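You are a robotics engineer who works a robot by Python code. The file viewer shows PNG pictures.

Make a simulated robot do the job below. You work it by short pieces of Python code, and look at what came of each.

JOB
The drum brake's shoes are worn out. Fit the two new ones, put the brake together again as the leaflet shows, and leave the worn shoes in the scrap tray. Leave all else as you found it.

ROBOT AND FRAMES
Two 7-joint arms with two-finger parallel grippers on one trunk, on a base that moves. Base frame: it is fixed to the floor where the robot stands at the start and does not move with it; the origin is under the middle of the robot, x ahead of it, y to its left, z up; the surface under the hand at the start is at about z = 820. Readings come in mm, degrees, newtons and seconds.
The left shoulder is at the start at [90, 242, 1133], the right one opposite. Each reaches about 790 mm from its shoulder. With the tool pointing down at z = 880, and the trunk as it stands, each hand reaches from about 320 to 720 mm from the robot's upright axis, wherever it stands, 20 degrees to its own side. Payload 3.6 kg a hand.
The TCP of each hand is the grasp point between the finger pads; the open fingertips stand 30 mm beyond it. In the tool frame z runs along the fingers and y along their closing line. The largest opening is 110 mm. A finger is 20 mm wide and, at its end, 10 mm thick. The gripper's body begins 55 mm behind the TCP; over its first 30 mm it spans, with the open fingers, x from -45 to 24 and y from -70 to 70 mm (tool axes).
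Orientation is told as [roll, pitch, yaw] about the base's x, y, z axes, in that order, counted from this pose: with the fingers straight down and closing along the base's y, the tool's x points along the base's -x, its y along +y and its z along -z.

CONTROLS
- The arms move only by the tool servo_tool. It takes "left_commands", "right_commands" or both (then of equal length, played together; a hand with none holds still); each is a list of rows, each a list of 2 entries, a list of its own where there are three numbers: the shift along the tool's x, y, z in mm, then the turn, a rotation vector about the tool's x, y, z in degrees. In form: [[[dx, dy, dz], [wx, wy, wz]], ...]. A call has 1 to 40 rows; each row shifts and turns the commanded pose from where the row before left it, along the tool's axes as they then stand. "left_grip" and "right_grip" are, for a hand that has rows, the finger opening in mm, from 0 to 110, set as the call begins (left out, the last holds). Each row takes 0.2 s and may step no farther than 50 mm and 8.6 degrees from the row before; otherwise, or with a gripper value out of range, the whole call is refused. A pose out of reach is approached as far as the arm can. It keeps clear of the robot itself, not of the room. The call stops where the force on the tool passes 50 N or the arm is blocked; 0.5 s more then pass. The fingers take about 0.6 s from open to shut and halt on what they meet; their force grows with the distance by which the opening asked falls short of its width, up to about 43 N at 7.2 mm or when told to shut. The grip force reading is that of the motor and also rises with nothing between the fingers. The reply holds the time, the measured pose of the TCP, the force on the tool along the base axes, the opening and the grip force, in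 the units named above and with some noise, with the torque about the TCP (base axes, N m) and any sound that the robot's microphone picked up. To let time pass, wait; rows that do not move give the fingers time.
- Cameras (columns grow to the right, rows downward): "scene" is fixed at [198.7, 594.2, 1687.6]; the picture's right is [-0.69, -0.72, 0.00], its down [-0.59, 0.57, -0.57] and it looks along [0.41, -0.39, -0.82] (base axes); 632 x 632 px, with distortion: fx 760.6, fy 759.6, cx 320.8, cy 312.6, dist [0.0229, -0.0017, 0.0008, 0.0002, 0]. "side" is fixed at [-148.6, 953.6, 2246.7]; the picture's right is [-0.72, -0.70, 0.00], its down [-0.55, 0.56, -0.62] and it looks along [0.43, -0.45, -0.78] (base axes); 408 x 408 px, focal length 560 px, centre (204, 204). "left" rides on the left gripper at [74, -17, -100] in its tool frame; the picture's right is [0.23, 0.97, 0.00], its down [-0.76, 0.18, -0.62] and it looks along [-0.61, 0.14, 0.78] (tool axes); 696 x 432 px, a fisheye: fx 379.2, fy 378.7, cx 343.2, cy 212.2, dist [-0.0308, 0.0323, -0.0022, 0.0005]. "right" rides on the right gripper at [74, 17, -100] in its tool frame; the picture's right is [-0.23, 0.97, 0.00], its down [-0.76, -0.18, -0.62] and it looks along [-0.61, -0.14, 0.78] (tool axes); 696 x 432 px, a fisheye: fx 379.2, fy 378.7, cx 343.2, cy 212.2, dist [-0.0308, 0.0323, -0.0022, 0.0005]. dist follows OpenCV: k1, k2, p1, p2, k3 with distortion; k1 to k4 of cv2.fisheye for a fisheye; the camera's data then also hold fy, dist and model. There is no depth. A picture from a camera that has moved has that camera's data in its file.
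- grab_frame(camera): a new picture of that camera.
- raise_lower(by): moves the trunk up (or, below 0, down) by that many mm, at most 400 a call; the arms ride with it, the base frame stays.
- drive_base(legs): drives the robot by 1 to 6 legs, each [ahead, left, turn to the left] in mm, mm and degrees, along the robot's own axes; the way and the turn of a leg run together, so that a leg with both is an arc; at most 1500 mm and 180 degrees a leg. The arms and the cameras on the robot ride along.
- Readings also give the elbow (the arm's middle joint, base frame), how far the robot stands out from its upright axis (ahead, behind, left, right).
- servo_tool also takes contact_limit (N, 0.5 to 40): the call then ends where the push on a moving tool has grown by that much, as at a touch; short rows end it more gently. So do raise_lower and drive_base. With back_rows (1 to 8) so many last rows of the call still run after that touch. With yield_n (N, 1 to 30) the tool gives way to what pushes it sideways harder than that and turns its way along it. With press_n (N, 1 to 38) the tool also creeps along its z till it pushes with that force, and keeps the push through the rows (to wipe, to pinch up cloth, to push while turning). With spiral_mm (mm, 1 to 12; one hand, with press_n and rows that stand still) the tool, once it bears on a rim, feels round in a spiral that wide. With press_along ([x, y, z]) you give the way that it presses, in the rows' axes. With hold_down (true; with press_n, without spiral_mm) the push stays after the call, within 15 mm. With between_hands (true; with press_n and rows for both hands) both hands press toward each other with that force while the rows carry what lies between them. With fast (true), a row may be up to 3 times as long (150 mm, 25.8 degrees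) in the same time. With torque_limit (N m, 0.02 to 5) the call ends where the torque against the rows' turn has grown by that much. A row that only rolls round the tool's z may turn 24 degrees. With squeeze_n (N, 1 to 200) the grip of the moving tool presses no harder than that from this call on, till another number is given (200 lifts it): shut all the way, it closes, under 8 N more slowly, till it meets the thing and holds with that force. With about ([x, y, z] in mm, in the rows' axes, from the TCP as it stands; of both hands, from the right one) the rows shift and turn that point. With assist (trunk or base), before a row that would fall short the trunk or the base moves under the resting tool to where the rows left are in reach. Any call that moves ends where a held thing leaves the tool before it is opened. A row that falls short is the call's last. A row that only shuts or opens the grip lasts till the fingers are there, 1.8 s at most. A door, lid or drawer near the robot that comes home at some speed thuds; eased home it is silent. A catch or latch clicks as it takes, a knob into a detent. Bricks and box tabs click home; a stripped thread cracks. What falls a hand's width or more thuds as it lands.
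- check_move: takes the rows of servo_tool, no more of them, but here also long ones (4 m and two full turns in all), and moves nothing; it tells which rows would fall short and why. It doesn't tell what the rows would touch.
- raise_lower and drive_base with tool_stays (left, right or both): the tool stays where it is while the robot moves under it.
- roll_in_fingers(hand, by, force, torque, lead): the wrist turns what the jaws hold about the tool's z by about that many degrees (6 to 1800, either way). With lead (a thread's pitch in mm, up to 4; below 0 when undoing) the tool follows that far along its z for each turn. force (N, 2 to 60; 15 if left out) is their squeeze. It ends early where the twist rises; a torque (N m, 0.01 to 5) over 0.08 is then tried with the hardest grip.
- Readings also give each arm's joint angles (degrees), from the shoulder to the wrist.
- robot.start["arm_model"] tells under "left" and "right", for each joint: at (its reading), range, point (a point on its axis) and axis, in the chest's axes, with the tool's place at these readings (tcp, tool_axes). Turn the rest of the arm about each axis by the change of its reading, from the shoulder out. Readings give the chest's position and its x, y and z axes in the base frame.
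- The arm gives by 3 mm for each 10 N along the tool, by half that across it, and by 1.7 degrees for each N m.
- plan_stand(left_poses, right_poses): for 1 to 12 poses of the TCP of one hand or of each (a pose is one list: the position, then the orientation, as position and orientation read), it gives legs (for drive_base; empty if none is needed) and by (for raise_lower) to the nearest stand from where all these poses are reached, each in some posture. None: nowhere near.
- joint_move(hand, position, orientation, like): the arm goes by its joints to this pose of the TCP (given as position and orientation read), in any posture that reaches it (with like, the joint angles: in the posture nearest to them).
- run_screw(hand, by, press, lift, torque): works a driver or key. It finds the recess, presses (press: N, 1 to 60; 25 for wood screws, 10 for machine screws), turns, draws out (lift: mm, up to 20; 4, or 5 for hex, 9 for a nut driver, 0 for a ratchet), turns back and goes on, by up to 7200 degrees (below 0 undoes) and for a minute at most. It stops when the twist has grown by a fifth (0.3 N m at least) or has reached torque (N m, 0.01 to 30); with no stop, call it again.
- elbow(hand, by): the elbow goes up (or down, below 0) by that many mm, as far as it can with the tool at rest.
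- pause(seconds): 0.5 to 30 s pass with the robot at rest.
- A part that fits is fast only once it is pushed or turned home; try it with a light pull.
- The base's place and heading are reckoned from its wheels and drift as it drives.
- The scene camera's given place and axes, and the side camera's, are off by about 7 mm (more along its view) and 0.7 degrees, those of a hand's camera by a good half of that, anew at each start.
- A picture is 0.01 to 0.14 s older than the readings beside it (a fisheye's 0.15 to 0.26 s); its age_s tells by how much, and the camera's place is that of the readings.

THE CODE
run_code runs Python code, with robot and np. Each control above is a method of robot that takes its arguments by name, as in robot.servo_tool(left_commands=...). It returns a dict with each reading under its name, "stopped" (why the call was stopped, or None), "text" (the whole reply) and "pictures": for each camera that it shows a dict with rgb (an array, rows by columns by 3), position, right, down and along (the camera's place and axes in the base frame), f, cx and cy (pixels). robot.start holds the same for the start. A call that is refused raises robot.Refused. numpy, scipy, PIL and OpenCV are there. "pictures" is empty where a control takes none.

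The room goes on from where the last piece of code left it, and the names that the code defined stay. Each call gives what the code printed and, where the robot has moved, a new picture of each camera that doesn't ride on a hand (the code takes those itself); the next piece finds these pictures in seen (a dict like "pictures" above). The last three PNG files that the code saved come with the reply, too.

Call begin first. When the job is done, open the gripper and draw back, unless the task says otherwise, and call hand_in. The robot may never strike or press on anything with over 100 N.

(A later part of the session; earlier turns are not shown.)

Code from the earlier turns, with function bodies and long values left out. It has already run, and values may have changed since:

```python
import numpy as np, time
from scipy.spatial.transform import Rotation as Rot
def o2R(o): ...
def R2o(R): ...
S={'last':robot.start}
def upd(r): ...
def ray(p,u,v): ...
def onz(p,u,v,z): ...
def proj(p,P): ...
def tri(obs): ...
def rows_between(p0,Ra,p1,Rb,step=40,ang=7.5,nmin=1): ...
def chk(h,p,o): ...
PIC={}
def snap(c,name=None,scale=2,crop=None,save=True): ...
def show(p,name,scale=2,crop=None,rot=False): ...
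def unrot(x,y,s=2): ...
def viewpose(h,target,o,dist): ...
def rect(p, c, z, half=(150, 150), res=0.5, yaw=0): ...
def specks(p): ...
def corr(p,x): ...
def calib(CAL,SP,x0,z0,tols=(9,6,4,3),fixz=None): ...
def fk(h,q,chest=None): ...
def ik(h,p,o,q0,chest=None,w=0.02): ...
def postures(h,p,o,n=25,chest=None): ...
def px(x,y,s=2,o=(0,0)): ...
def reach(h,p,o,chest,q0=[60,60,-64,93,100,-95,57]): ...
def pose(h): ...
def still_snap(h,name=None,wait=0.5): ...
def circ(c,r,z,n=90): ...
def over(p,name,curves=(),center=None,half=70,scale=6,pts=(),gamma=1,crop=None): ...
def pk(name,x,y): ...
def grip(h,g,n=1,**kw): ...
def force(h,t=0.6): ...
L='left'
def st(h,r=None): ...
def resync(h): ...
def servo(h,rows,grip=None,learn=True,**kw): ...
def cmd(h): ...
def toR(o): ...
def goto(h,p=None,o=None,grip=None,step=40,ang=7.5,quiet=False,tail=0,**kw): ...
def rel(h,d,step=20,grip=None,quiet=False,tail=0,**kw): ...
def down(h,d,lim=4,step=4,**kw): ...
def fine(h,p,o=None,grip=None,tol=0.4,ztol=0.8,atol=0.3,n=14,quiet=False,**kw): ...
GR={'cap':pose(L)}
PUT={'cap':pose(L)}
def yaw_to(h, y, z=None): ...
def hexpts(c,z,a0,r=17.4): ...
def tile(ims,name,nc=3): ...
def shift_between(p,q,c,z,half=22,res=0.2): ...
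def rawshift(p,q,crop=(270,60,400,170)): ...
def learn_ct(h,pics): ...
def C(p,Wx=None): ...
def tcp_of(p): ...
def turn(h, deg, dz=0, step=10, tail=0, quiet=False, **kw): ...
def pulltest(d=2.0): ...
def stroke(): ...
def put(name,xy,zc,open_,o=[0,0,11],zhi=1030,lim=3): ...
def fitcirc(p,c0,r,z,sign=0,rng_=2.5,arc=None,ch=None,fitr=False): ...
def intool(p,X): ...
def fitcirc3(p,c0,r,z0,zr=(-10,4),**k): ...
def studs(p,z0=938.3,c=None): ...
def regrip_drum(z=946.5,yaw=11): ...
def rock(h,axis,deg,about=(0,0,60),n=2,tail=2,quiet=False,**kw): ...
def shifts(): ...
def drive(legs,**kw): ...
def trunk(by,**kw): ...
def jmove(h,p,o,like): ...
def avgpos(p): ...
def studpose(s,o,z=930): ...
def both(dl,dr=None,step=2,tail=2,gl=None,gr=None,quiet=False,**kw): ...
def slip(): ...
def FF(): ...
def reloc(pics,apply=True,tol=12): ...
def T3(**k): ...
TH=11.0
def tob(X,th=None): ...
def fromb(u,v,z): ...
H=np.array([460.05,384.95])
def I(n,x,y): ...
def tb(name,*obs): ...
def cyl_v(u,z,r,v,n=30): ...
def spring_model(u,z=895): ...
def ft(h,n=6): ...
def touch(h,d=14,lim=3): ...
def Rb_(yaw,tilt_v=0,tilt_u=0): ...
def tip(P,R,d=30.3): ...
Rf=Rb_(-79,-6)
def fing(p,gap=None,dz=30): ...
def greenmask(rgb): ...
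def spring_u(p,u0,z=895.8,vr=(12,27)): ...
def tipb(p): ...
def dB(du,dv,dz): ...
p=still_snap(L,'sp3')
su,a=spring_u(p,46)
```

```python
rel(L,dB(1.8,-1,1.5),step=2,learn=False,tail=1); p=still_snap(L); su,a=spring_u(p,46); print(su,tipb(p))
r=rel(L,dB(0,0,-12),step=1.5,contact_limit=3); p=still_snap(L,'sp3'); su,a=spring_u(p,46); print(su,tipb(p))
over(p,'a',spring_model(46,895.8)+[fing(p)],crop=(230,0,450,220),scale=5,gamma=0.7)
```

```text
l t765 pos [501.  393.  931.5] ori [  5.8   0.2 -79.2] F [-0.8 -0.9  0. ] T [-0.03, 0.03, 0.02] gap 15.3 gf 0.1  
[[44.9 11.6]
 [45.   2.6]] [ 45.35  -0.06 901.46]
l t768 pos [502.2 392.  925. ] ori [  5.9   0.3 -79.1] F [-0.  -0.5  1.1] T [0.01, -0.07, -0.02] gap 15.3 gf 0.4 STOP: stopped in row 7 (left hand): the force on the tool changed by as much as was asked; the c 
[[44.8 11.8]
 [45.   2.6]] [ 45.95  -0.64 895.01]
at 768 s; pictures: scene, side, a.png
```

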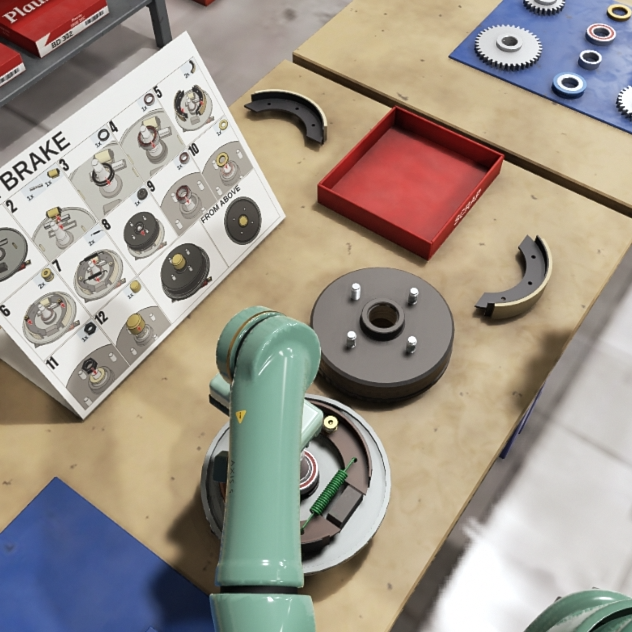

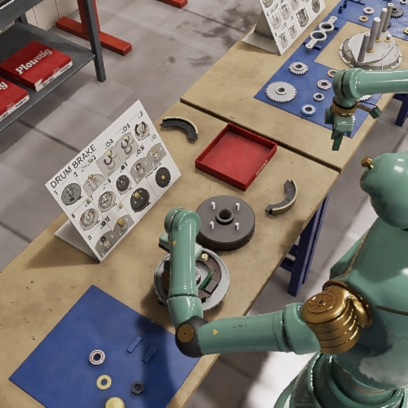

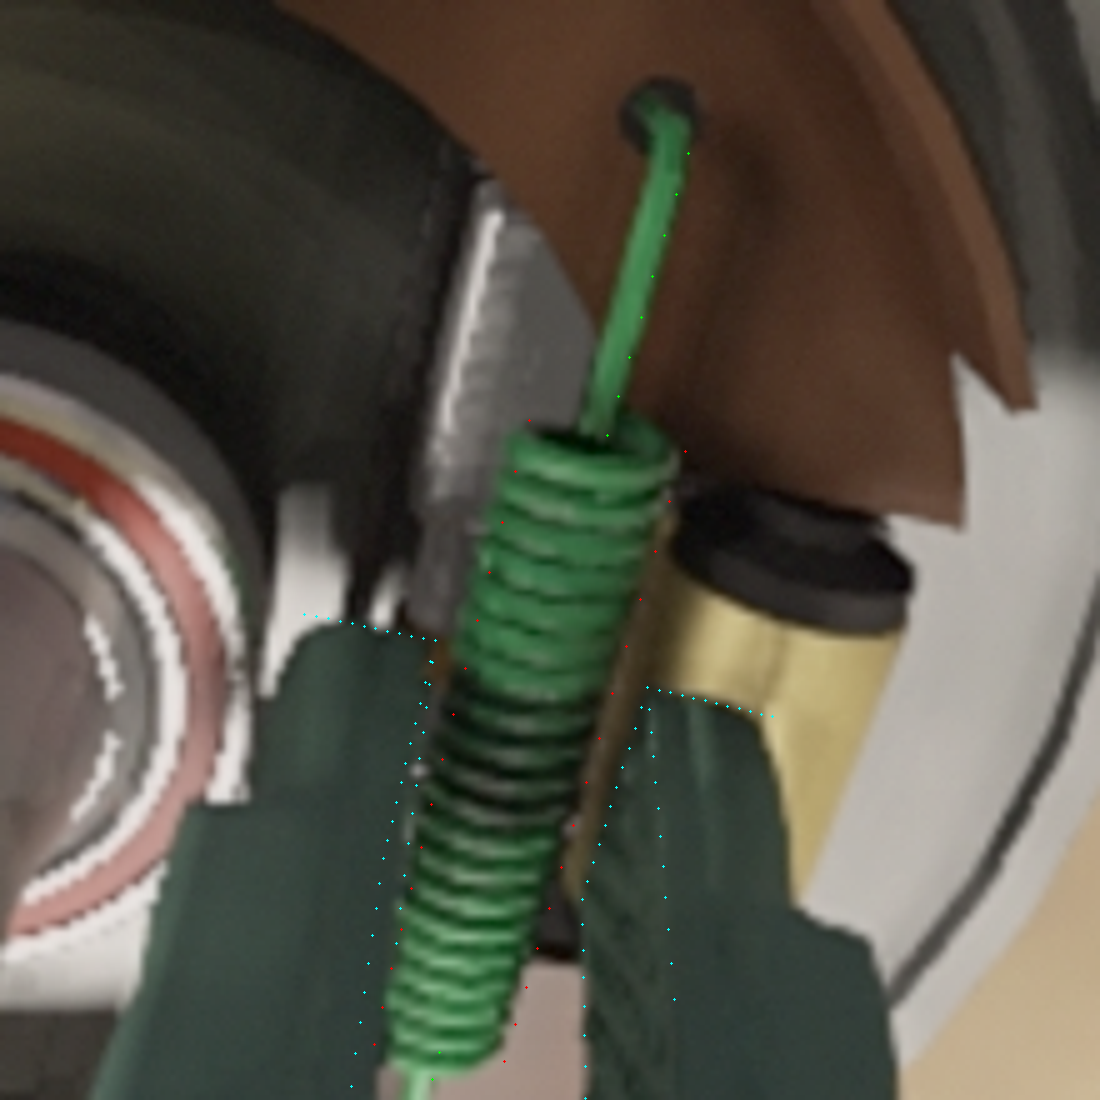

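```python
rel(L,dB(-1.0,0.4,-2.0),step=1,learn=False,tail=1)
grip(L,0,n=5,learn=False); p=still_snap(L,'sp4'); su,a=spring_u(p,46); print(su,tipb(p))
for d in (1.5,1.5,1.5,1.5):
    r=rel(L,[0,0,d],step=0.75,learn=False,tail=3)
p=still_snap(L,'sp5'); print(tipb(p))
tile([over(PIC[n],None,[],crop=(250,0,430,220),scale=4,gamma=0.7) for n in ('sp4','sp5')],'a',2)
```

```text
l t769 pos [501.2 392.6 924.1] ori [  6.    0.2 -79.1] F [ 0.6 -2.3  3. ] T [-0.06, -0.08, -0.04] gap 15.4 gf 0.5  
l t771 pos [501.3 393.7 924.1] ori [  6.2   0.  -79.1] Fm [ 3.  -1.3  3.9] T [-0.04, -0.09, -0.06] gap 11.3 gf 43.2  
[[44.5 11.6]
 [44.7  2.4]] [ 45.24   0.44 894.74]
l t772 pos [501.3 393.6 924.1] ori [  6.2   0.1 -79.1] Fm [ 3.  -0.1  1.5] T [0.0, -0.06, -0.01] gap 11.3 gf 42.8  
l t773 pos [501.4 393.6 924.1] ori [  6.    0.1 -79.1] Fm [ 3.6 -0.9 -2.9] T [0.0, -0.09, -0.02] gap 11.3 gf 43.1  
l t774 pos [501.4 393.6 924.1] ori [  5.9   0.1 -79.1] Fm [ 3.7 -1.  -5.2] T [-0.03, -0.04, -0.03] gap 11.3 gf 43.0  
l t776 pos [501.7 393.1 928.5] ori [  6.    0.1 -79.1] Fm [-0.9 -0.8 -5.7] T [0.0, 0.04, 0.02] gap 11.3 gf 42.8  {'heard': 'pop'}
[ 45.6    0.12 898.23]
at 776 s; pictures: scene, side, a.png
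```

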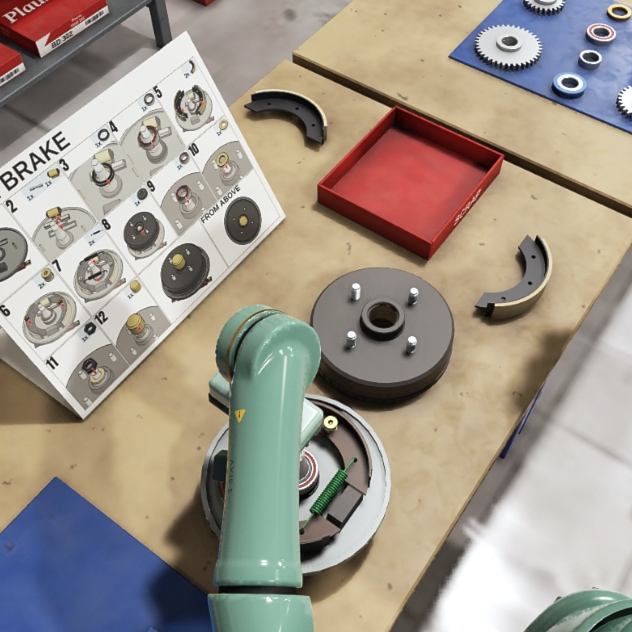

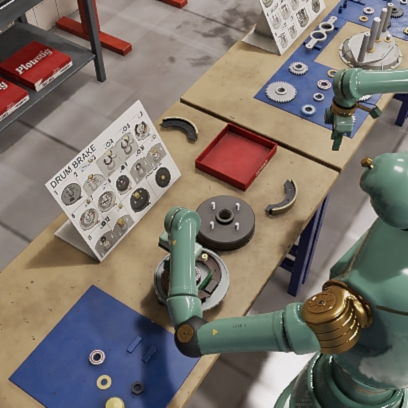

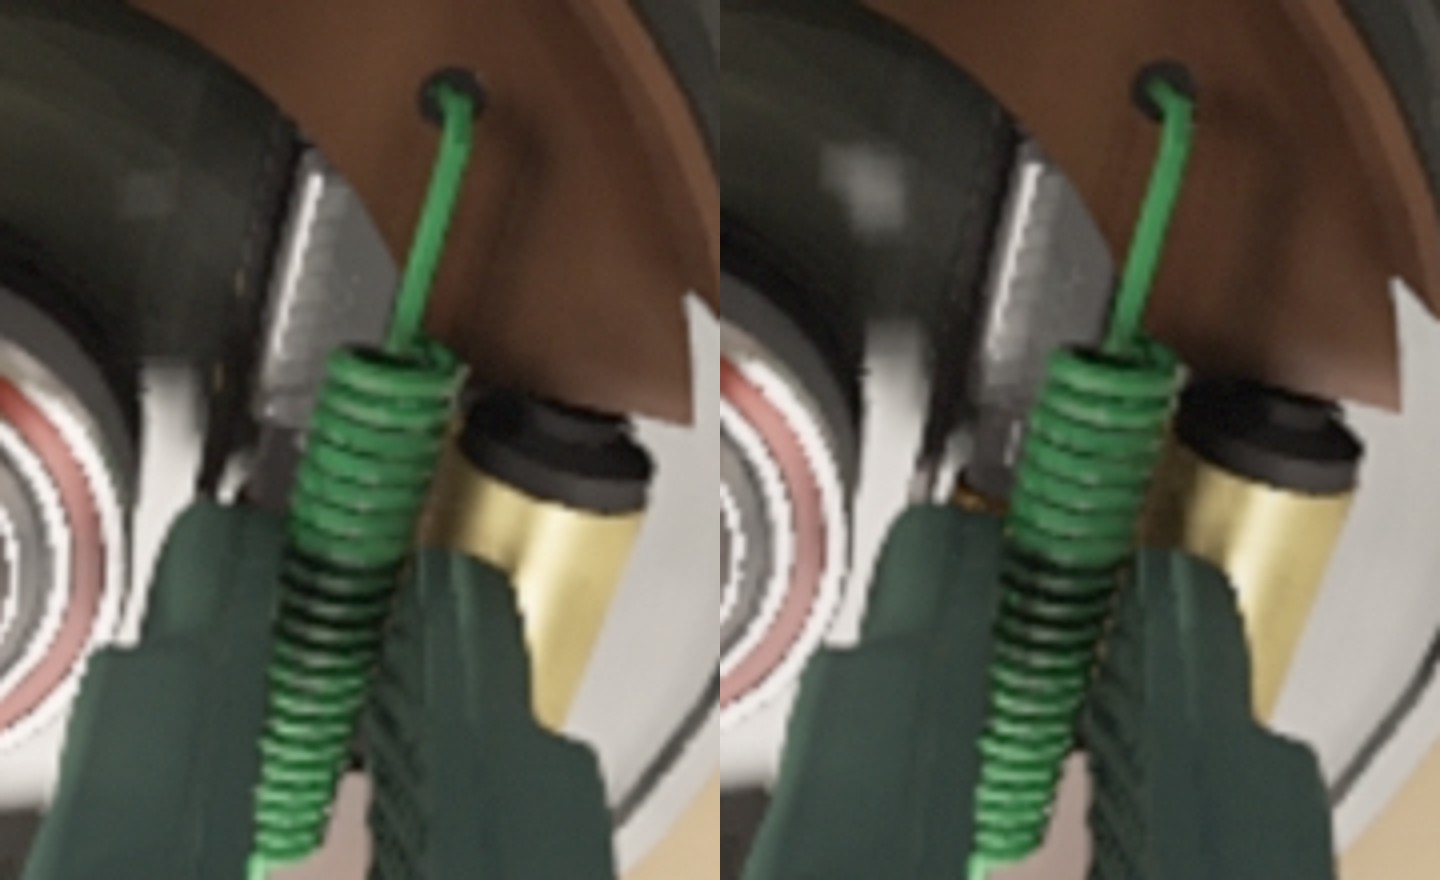

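```python
GR['sprF']=(tcp_of(PIC['sp4']),PIC['sp4']['R'])
for d in (1.5,1.5,1.5,2,3,4):
    r=rel(L,[0,0,d],step=0.75,learn=False,tail=3)
    if r['stopped'] or r['left_mean force'][2]<-14: break
p=still_snap(L,'sp6'); print(tipb(p))
tile([over(PIC[n],None,[],crop=(250,0,430,240),scale=4,gamma=0.7) for n in ('sp5','sp6')],'a',2)
```

```text
l t777 pos [500.3 393.7 930.2] ori [  5.9   0.1 -79.1] Fm [-0.1  0.1 -0.7] T [0.01, -0.02, -0.02] gap 11.3 gf 42.6  
l t778 pos [501.8 394.7 930.4] ori [  5.9   0.1 -79.1] Fm [ 0.1 -0.3 -0.2] T [-0.01, 0.03, -0.02] gap 11.3 gf 42.8  
l t780 pos [501.  394.  933.3] ori [  5.9   0.1 -79.1] Fm [ 0.2  0.2 -0.4] T [0.02, 0.01, -0.05] gap 11.3 gf 43.0  
l t781 pos [502.1 392.5 934.4] ori [  5.9   0.1 -79.1] Fm [-0.1 -0.1 -0.5] T [0.04, 0.05, -0.03] gap 11.3 gf 43.1  
l t782 pos [502.2 393.6 939.1] ori [  5.9   0.1 -79.1] Fm [ 0.1  0.1 -0.1] T [0.0, -0.02, 0.0] gap 11.3 gf 43.1  
l t784 pos [502.8 393.2 943.2] ori [  5.9   0.1 -79.1] Fm [-0.1  0.  -0.4] T [0.0, 0.02, 0.0] gap 11.3 gf 43.4  
[ 46.15  -0.19 912.93]
at 785 s; pictures: scene, side, a.png
```

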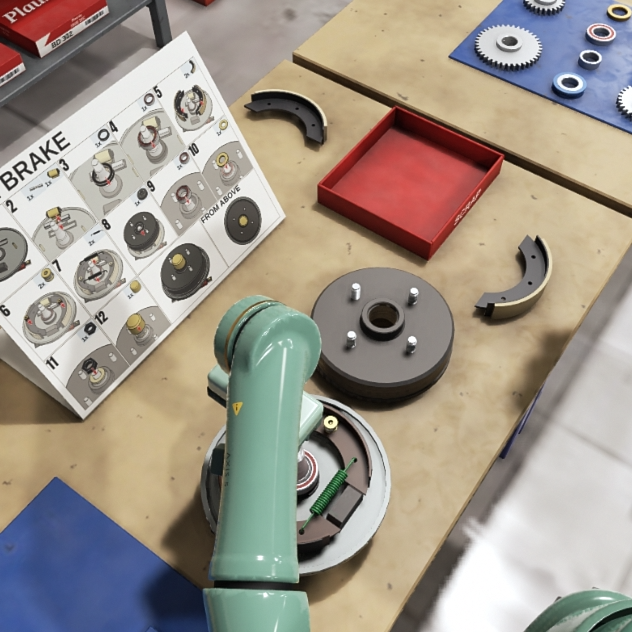

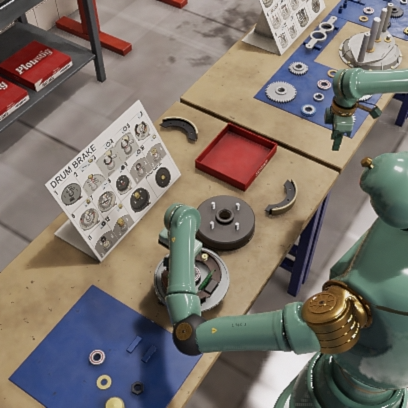

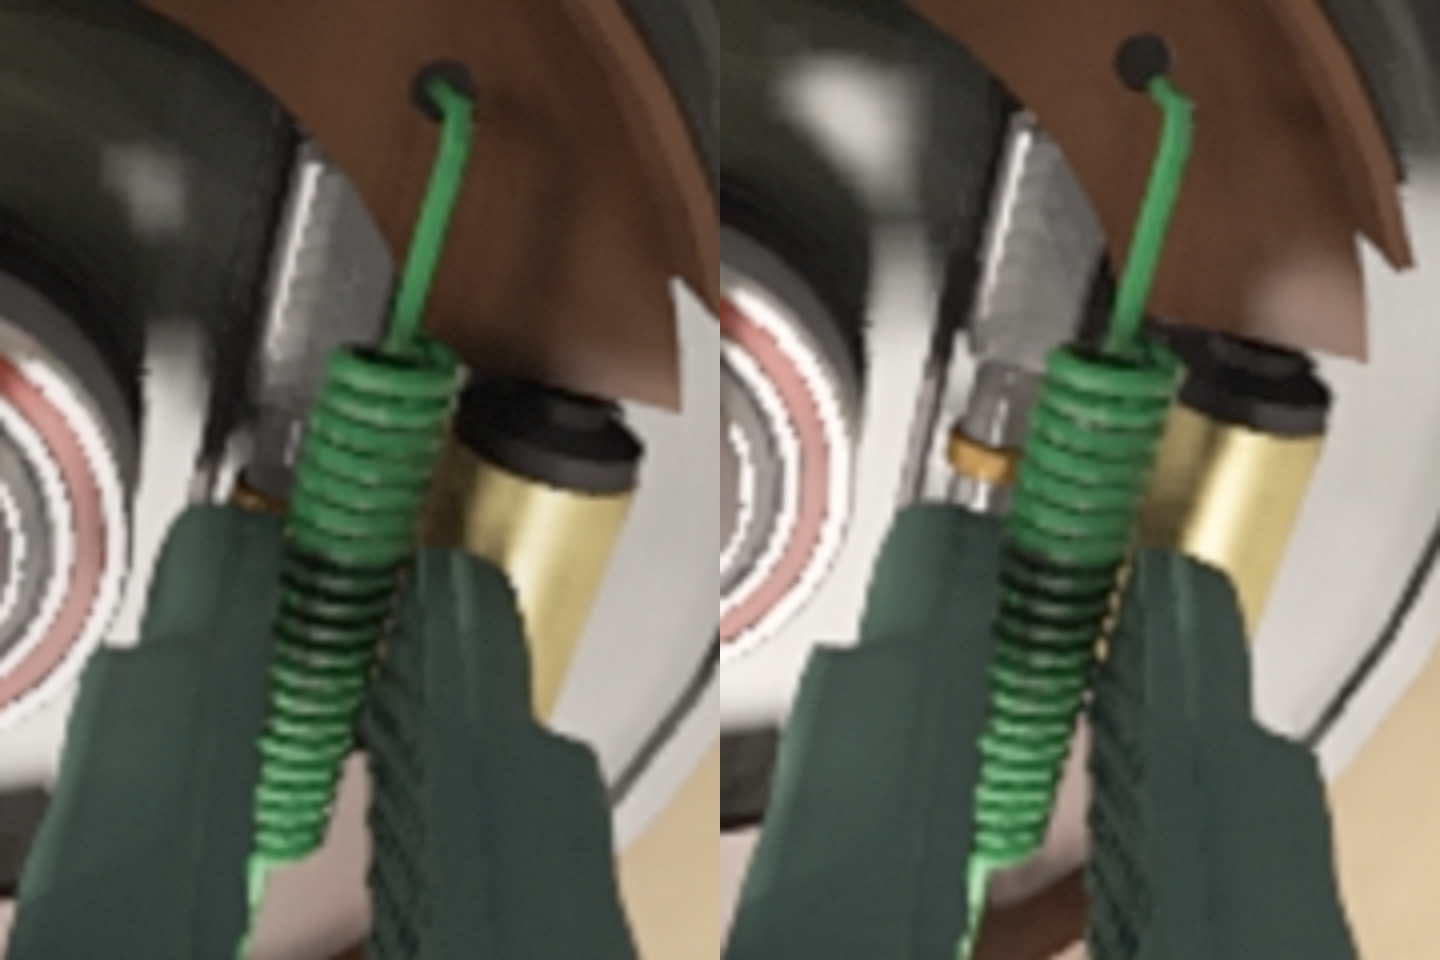

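```python
rel(L,[0,0,30],step=5,quiet=True); p0_=cmd(L)[0]; goto(L,[p0_[0],p0_[1],1025],step=12,quiet=True)
REST=[np.array([396.2,611.2]),np.array([445.4,620.3])]
goto(L,tip([*REST[1],995],Rf),step=20,quiet=True); goto(L,tip([*REST[1],915],Rf),step=15,quiet=True); pa=still_snap(L,'r0')
goto(L,tip([*REST[1],865],Rf),step=10); pb=still_snap(L,'r1')
def restbox(c,z):
    a=np.radians(11.3); u=np.array([np.cos(a),np.sin(a)]); v=np.array([-u[1],u[0]]); cs=[c+s*7.7*u+t*24.8*v for s,t in((1,1),(1,-1),(-1,-1),(-1,1),(1,1))]
    return np.concatenate([np.c_[np.linspace(a0,a1,12),np.full(12,z)] for a0,a1 in zip(cs[:-1],cs[1:])])
tile([over(p,None,[restbox(REST[0],833),restbox(REST[1],833)],crop=(170,0,430,240),scale=3,gamma=0.7) for p in (pa,pb)],'a',2)
```

```text
l t794 pos [441.9 619.1 895.7] ori [  5.9   0.1 -79.1] F [-0.8 -0.9 -0.2] T [0.01, -0.03, -0.01] gap 11.4 gf 43.0
at 795 s; pictures: scene, side, a.png
```

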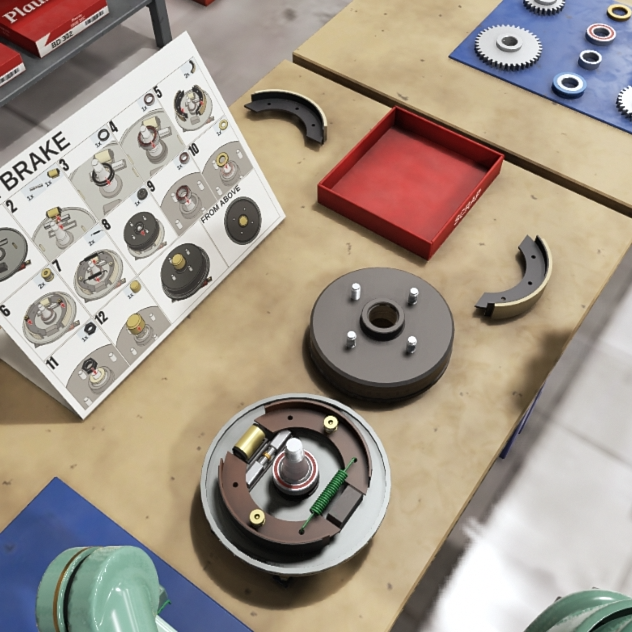

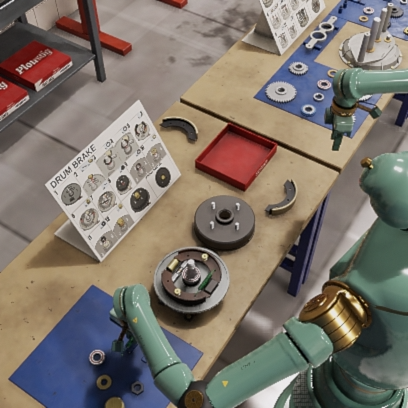

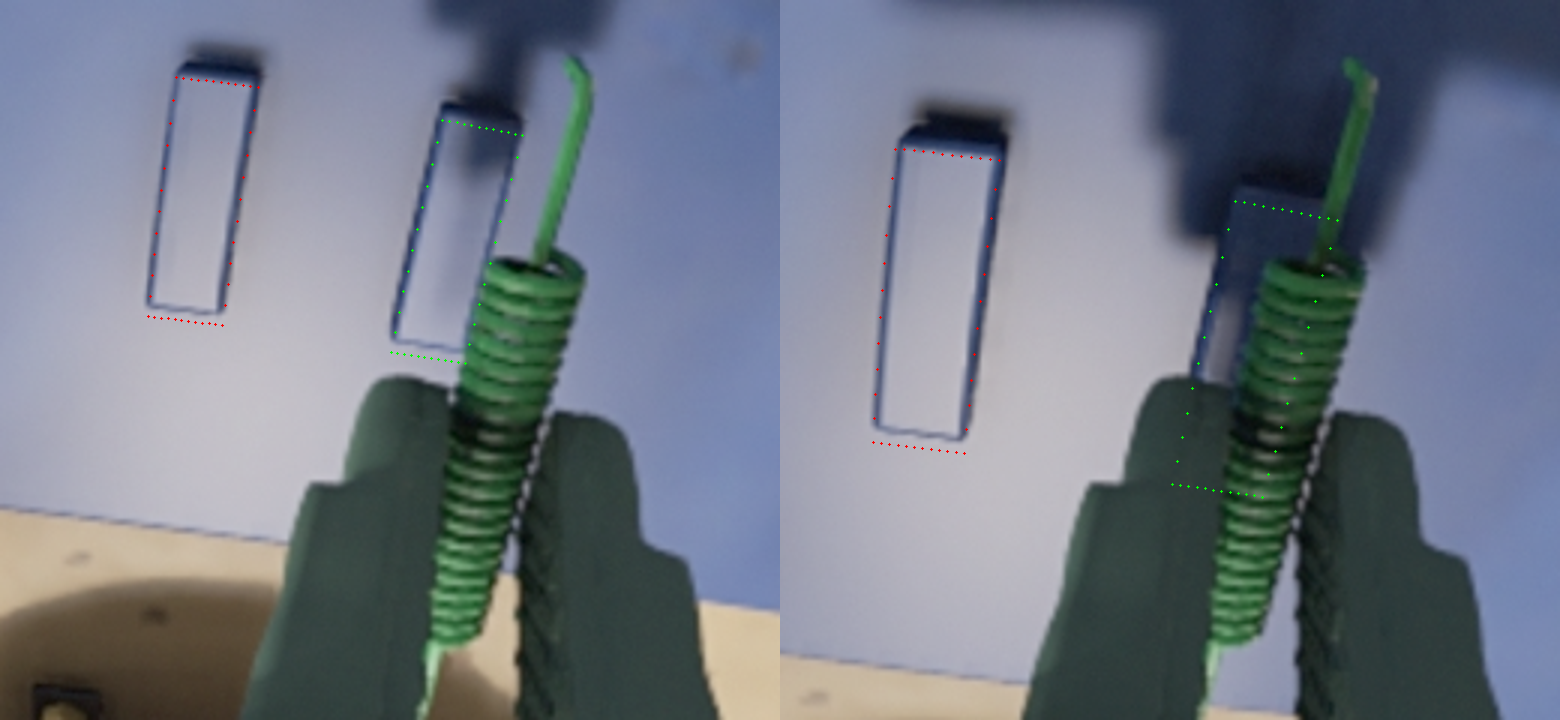

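```python
REST=[r_+dB(0,1.5,0)[:2] for r_ in REST]
goto(L,tip([*REST[1],848],Rf),step=5,quiet=True)
r=down(L,20,2.5,1); force(L); p=still_snap(L,'r2'); print(tcp_of(p)+30.3*p['R'][:,2])
over(p,'a',[],crop=(250,0,430,240),scale=4,gamma=0.6)
```

```text
l t798 pos [442.9 622.4 870.3] ori [  5.9   0.1 -79.1] F [-1.3  0.5  1. ] T [-0.02, 0.03, 0.04] gap 11.4 gf 43.1 STOP: stopped in row 10 (left hand): the force on the tool changed by as much as was asked; the  
l t799 pos [442.9 622.4 870.3] ori [  5.9   0.1 -79.1] Fm [-0.5  0.1  1.8] T [0.0, 0.05, -0.01] gap 11.4 gf 42.8  
[445.19 623.   840.58]
at 800 s; pictures: scene, side, a.png
```

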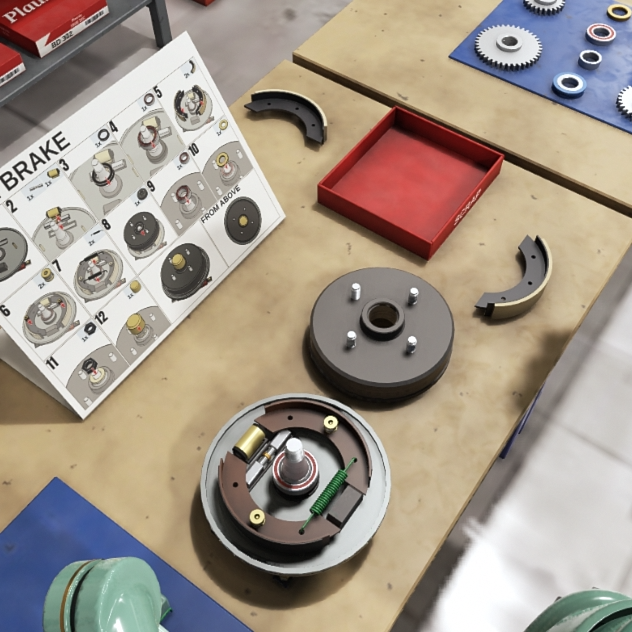

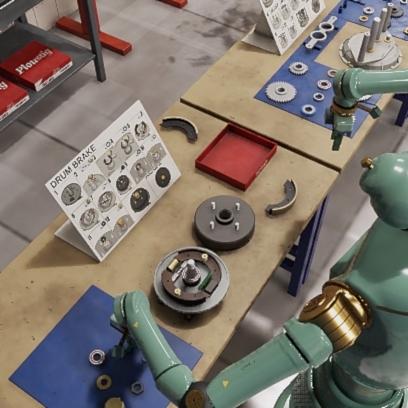

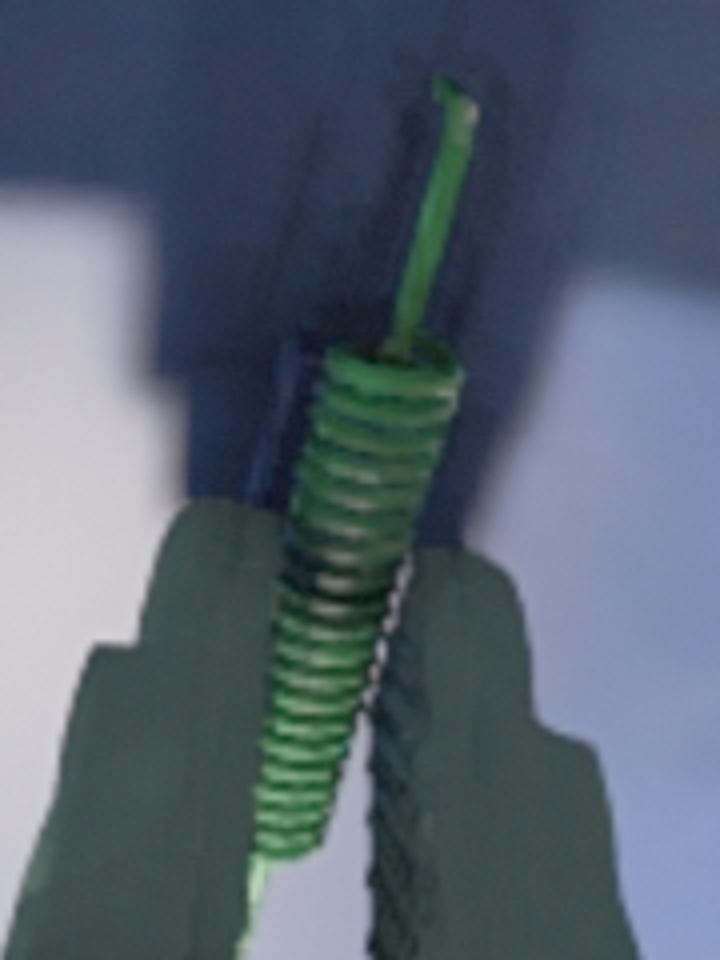

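```python
PUT['sprF']=(tcp_of(p),p['R'])
grip(L,17,n=4); p1=still_snap(L,'r3',1.0); rel(L,[0,0,25],step=5,quiet=True); p2=still_snap(L,'r4',1.0)
rel(L,[0,0,50],step=15,quiet=True,grip=60); goto(L,[400,612,940],[0,-25,11],quiet=True); p3=still_snap(L,'r5')
tile([over(p,None,[],crop=(250,0,430,240),scale=4,gamma=0.6) for p in (p1,p2)],'a',2)
over(p3,'b',center=[*REST[1],838],half=80,scale=5,gamma=0.7)
```

```text
l t801 pos [443.3 622.4 869.8] ori [  5.9   0.1 -79.1] Fm [ 0.1 -0.1  0.3] T [0.03, -0.02, 0.0] gap 17.5 gf 0.0
at 809 s; pictures: scene, side, a.png, b.png
```

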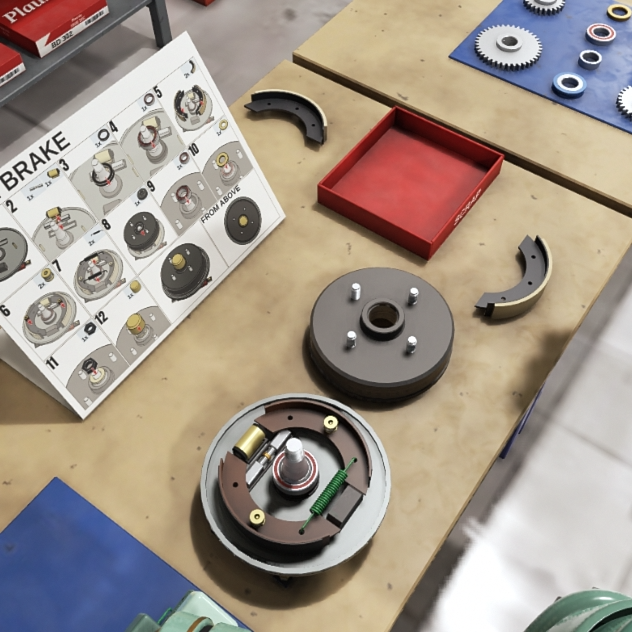

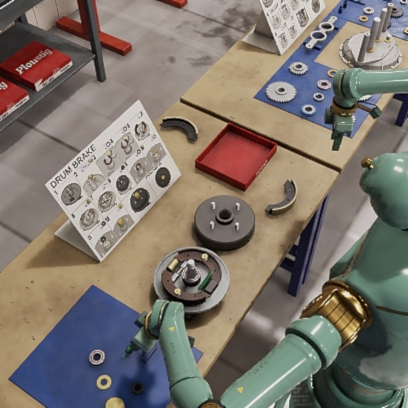

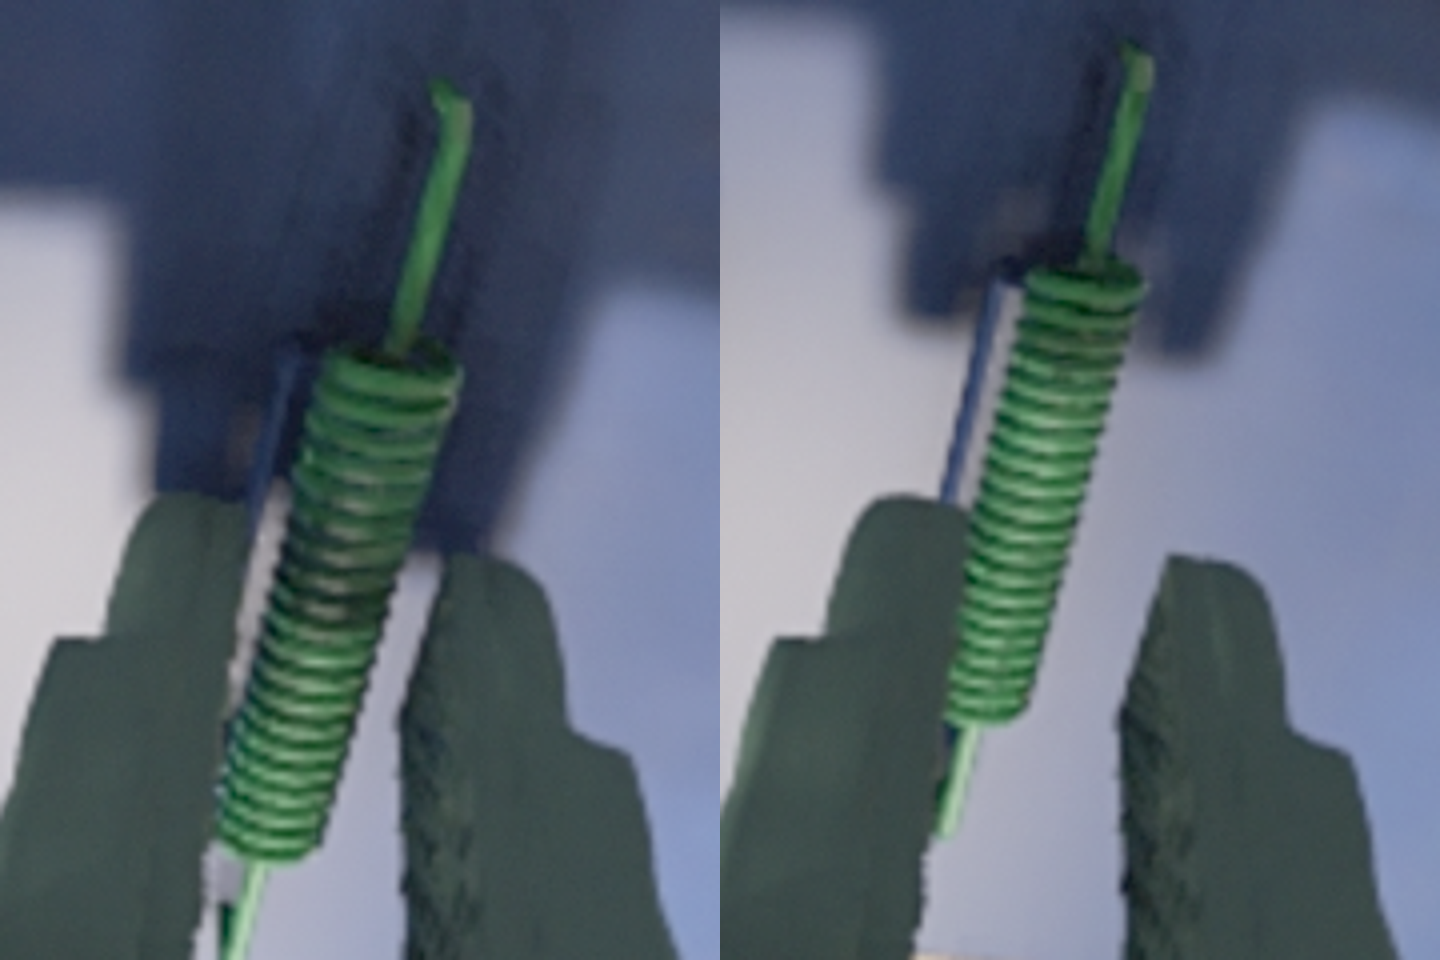

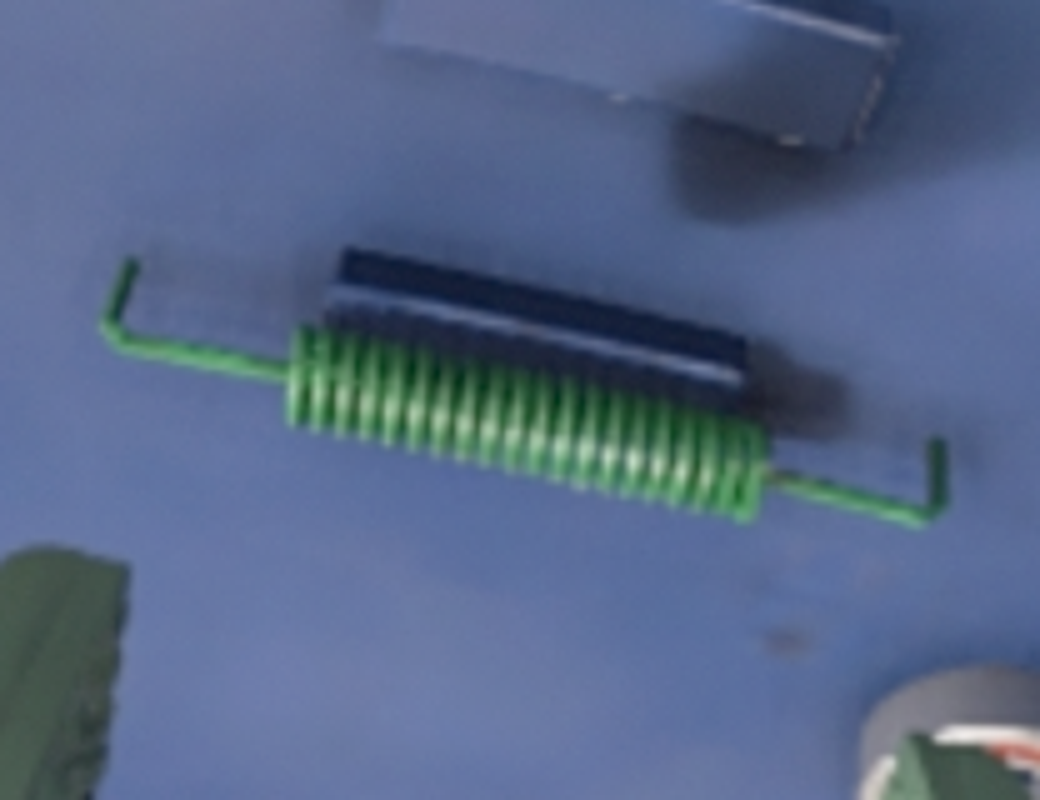

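```python
goto(L,[400,600,1030],[0,0,-30],quiet=True)
Rn=Rb_(-79,7); print(Rn[:,2])
goto(L,tip(fromb(-48,0,985),Rn),Rn,grip=15,quiet=True)
goto(L,tip(fromb(-46.5,0,912),Rn),Rn,step=8,contact_limit=4); p=still_snap(L); su,a=spring_u(p,-46); print(su,tipb(p))
rel(L,dB(su[1,0]-tipb(p)[0]-0.3,-tipb(p)[1],-7),step=2,learn=False,contact_limit=3); p=still_snap(L); su,a=spring_u(p,-46); print(su,tipb(p))
r=rel(L,dB(su[1,0]-tipb(p)[0]-0.5,0,-14),step=1.5,contact_limit=3); p=still_snap(L,'sp7'); su,a=spring_u(p,-46); print(su,tipb(p))
over(p,'a',spring_model(-46,895.8)+[fing(p)],crop=(230,0,450,220),scale=5,gamma=0.7)
```

```text
[-0.12 -0.02 -0.99]
l t816 pos [418.3 376.4 940.5] ori [ -7.2  -0.1 -78.9] F [-0.1  0.4  0.1] T [0.0, 0.02, 0.03] gap 14.5 gf 0.0  
[[-45.4   9.8]
 [-45.5   2. ]] [-46.81  -0.12 911.38]
l t818 pos [420.  377.8 935.7] ori [ -7.2  -0.1 -78.8] F [0.1 0.1 0.1] T [0.01, 0.04, 0.0] gap 14.5 gf 0.1  
[[-46.6  10.2]
 [-46.3   2. ]] [-44.56   0.07 905.72]
l t821 pos [417.9 374.9 924. ] ori [ -7.1   0.  -78.8] F [2.4 0.2 1.3] T [0.03, -0.12, -0.04] gap 14.7 gf 1.0 STOP: stopped in row 10 (left hand): the force on the tool changed by as much as was asked; the  
[[-45.8  10.6]
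 [-45.8   1.8]] [-46.86  -1.65 893.98]
at 821 s; pictures: scene, side, a.png
```

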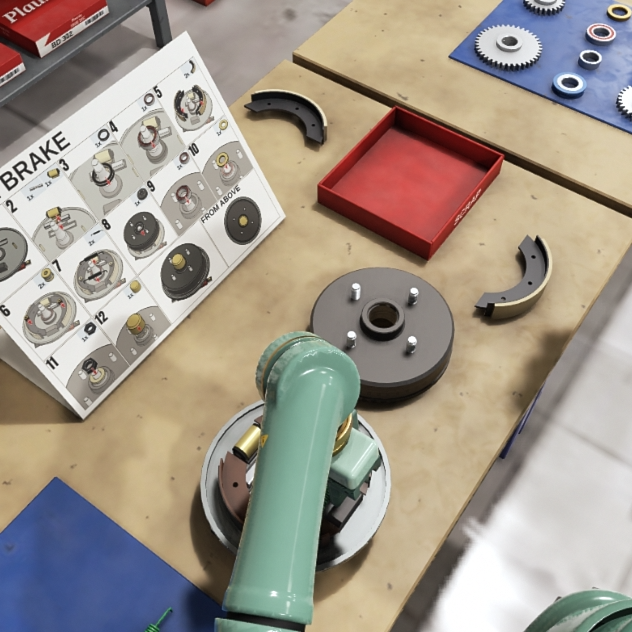

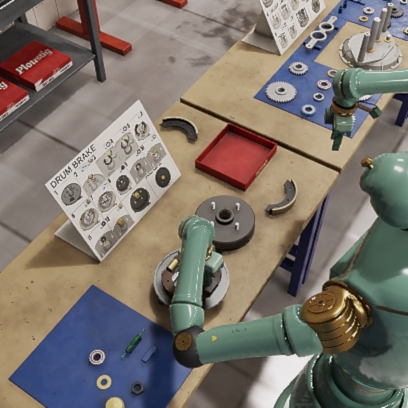

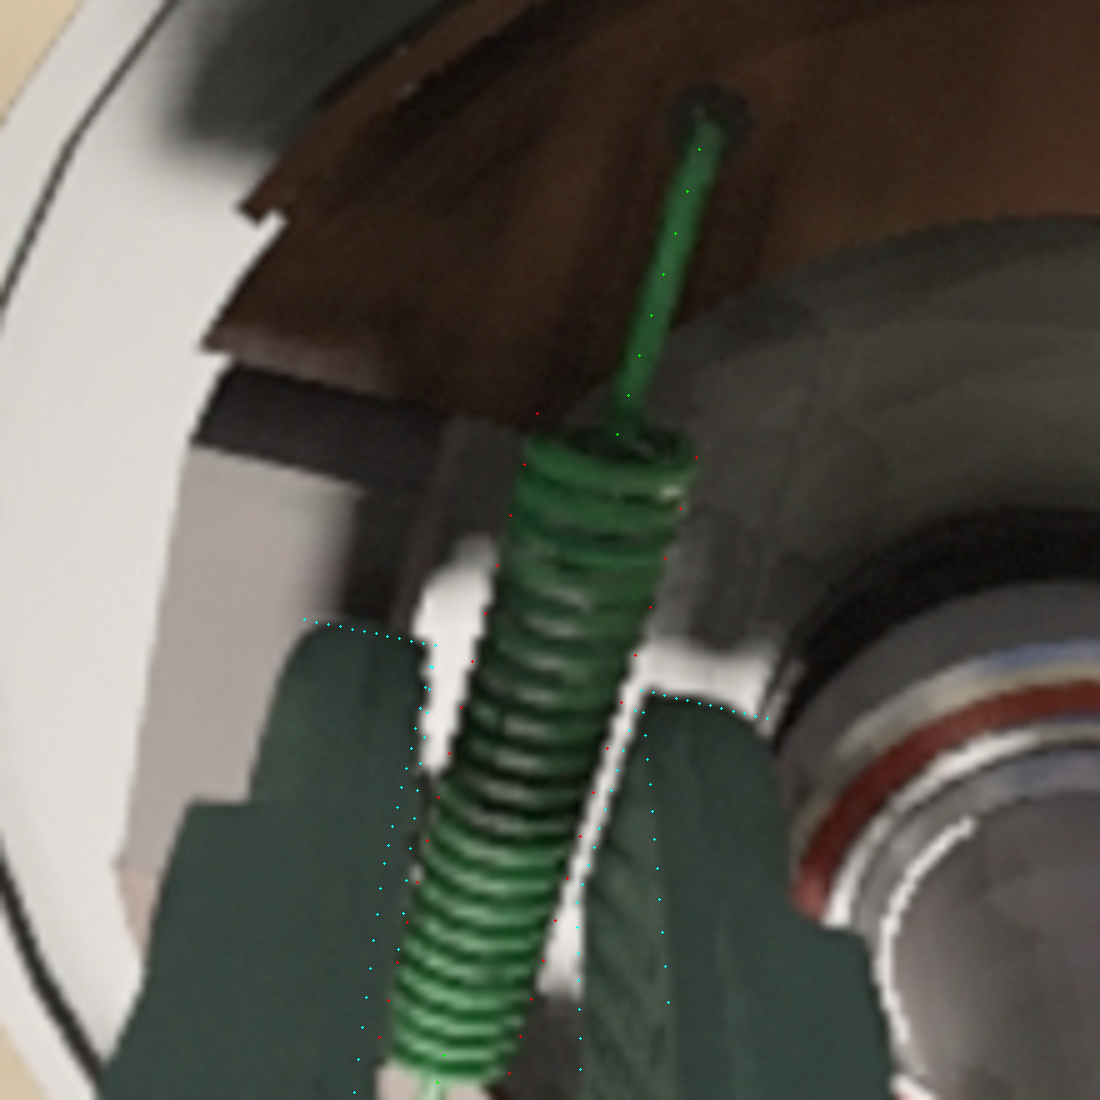

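```python
rel(L,dB(0.7,1.2,-0.7),step=1,learn=False,tail=1)
grip(L,0,n=5,learn=False); p=still_snap(L,'sp8'); su,a=spring_u(p,-46); print(su,tipb(p)); GR['sprN']=(tcp_of(p),p['R'])
for d in (1.5,1.5,1.5,1.5,1.5,1.5,2,3,4):
    r=rel(L,[0,0,d],step=0.75,learn=False,tail=3)
    if r['stopped'] or r['left_mean force'][2]<-14: break
p=still_snap(L,'sp9'); print(tipb(p))
tile([over(PIC[n],None,[],crop=(250,0,430,240),scale=4,gamma=0.7) for n in ('sp8','sp9')],'a',2)
```

```text
l t822 pos [418.1 377.8 922.7] ori [ -7.1  -0.1 -78.8] F [ 1.  -2.2  1.4] T [-0.05, 0.01, 0.03] gap 14.5 gf 0.1  
l t824 pos [418.4 378.  922.8] ori [ -7.1  -0.1 -78.9] Fm [ 1.8 -1.5  1.5] T [-0.04, -0.13, -0.04] gap 11.8 gf 43.1  
[[-45.4   9.4]
 [-46.    1.8]] [-46.02   0.9  893.73]
l t825 pos [418.2 378.  922.8] ori [ -6.8  -0.2 -79. ] Fm [ 3.3 -0.6 -1. ] T [-0.01, -0.14, -0.05] gap 11.7 gf 42.9  
l t826 pos [418.2 378.  922.8] ori [ -6.8  -0.2 -79. ] Fm [ 3.9 -1.  -6.1] T [-0.04, -0.24, 0.0] gap 11.7 gf 43.2  
l t828 pos [417.4 378.4 929.2] ori [ -7.   -0.1 -79.1] Fm [ 0.5  0.1 -0.8] T [-0.02, 0.0, -0.04] gap 11.5 gf 42.6  {'heard': 'pop'}
l t829 pos [416.1 379.5 927.6] ori [ -6.9  -0.2 -79. ] Fm [ 1.  -0.5 -0.4] T [-0.06, -0.04, -0.01] gap 11.5 gf 43.5  
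l t830 pos [417.7 378.1 930.6] ori [ -6.9  -0.1 -79. ] Fm [ 0.4 -0.1  0.5] T [0.03, 0.0, 0.01] gap 11.5 gf 42.9  
l t831 pos [417.2 377.4 932.7] ori [ -6.9  -0.1 -79. ] Fm [-0.3 -0.1 -0.2] T [0.01, 0.01, -0.02] gap 11.5 gf 43.0  
l t832 pos [418.9 377.2 934.5] ori [ -6.9  -0.1 -79. ] Fm [ 0.3  0.1 -0.2] T [0.01, -0.03, 0.01] gap 11.5 gf 43.7  
l t834 pos [417.6 377.3 936.4] ori [ -6.9  -0.1 -79. ] Fm [ 0.2 -0.1 -0.3] T [0.02, -0.01, -0.03] gap 11.5 gf 42.7  
l t836 pos [417.8 377.1 939.6] ori [ -6.9  -0.1 -79. ] Fm [-0.   0.1  0.3] T [-0.02, 0.01, 0.02] gap 11.5 gf 43.2  
[-46.44  -0.02 910.28]
at 836 s; pictures: scene, side, a.png
```

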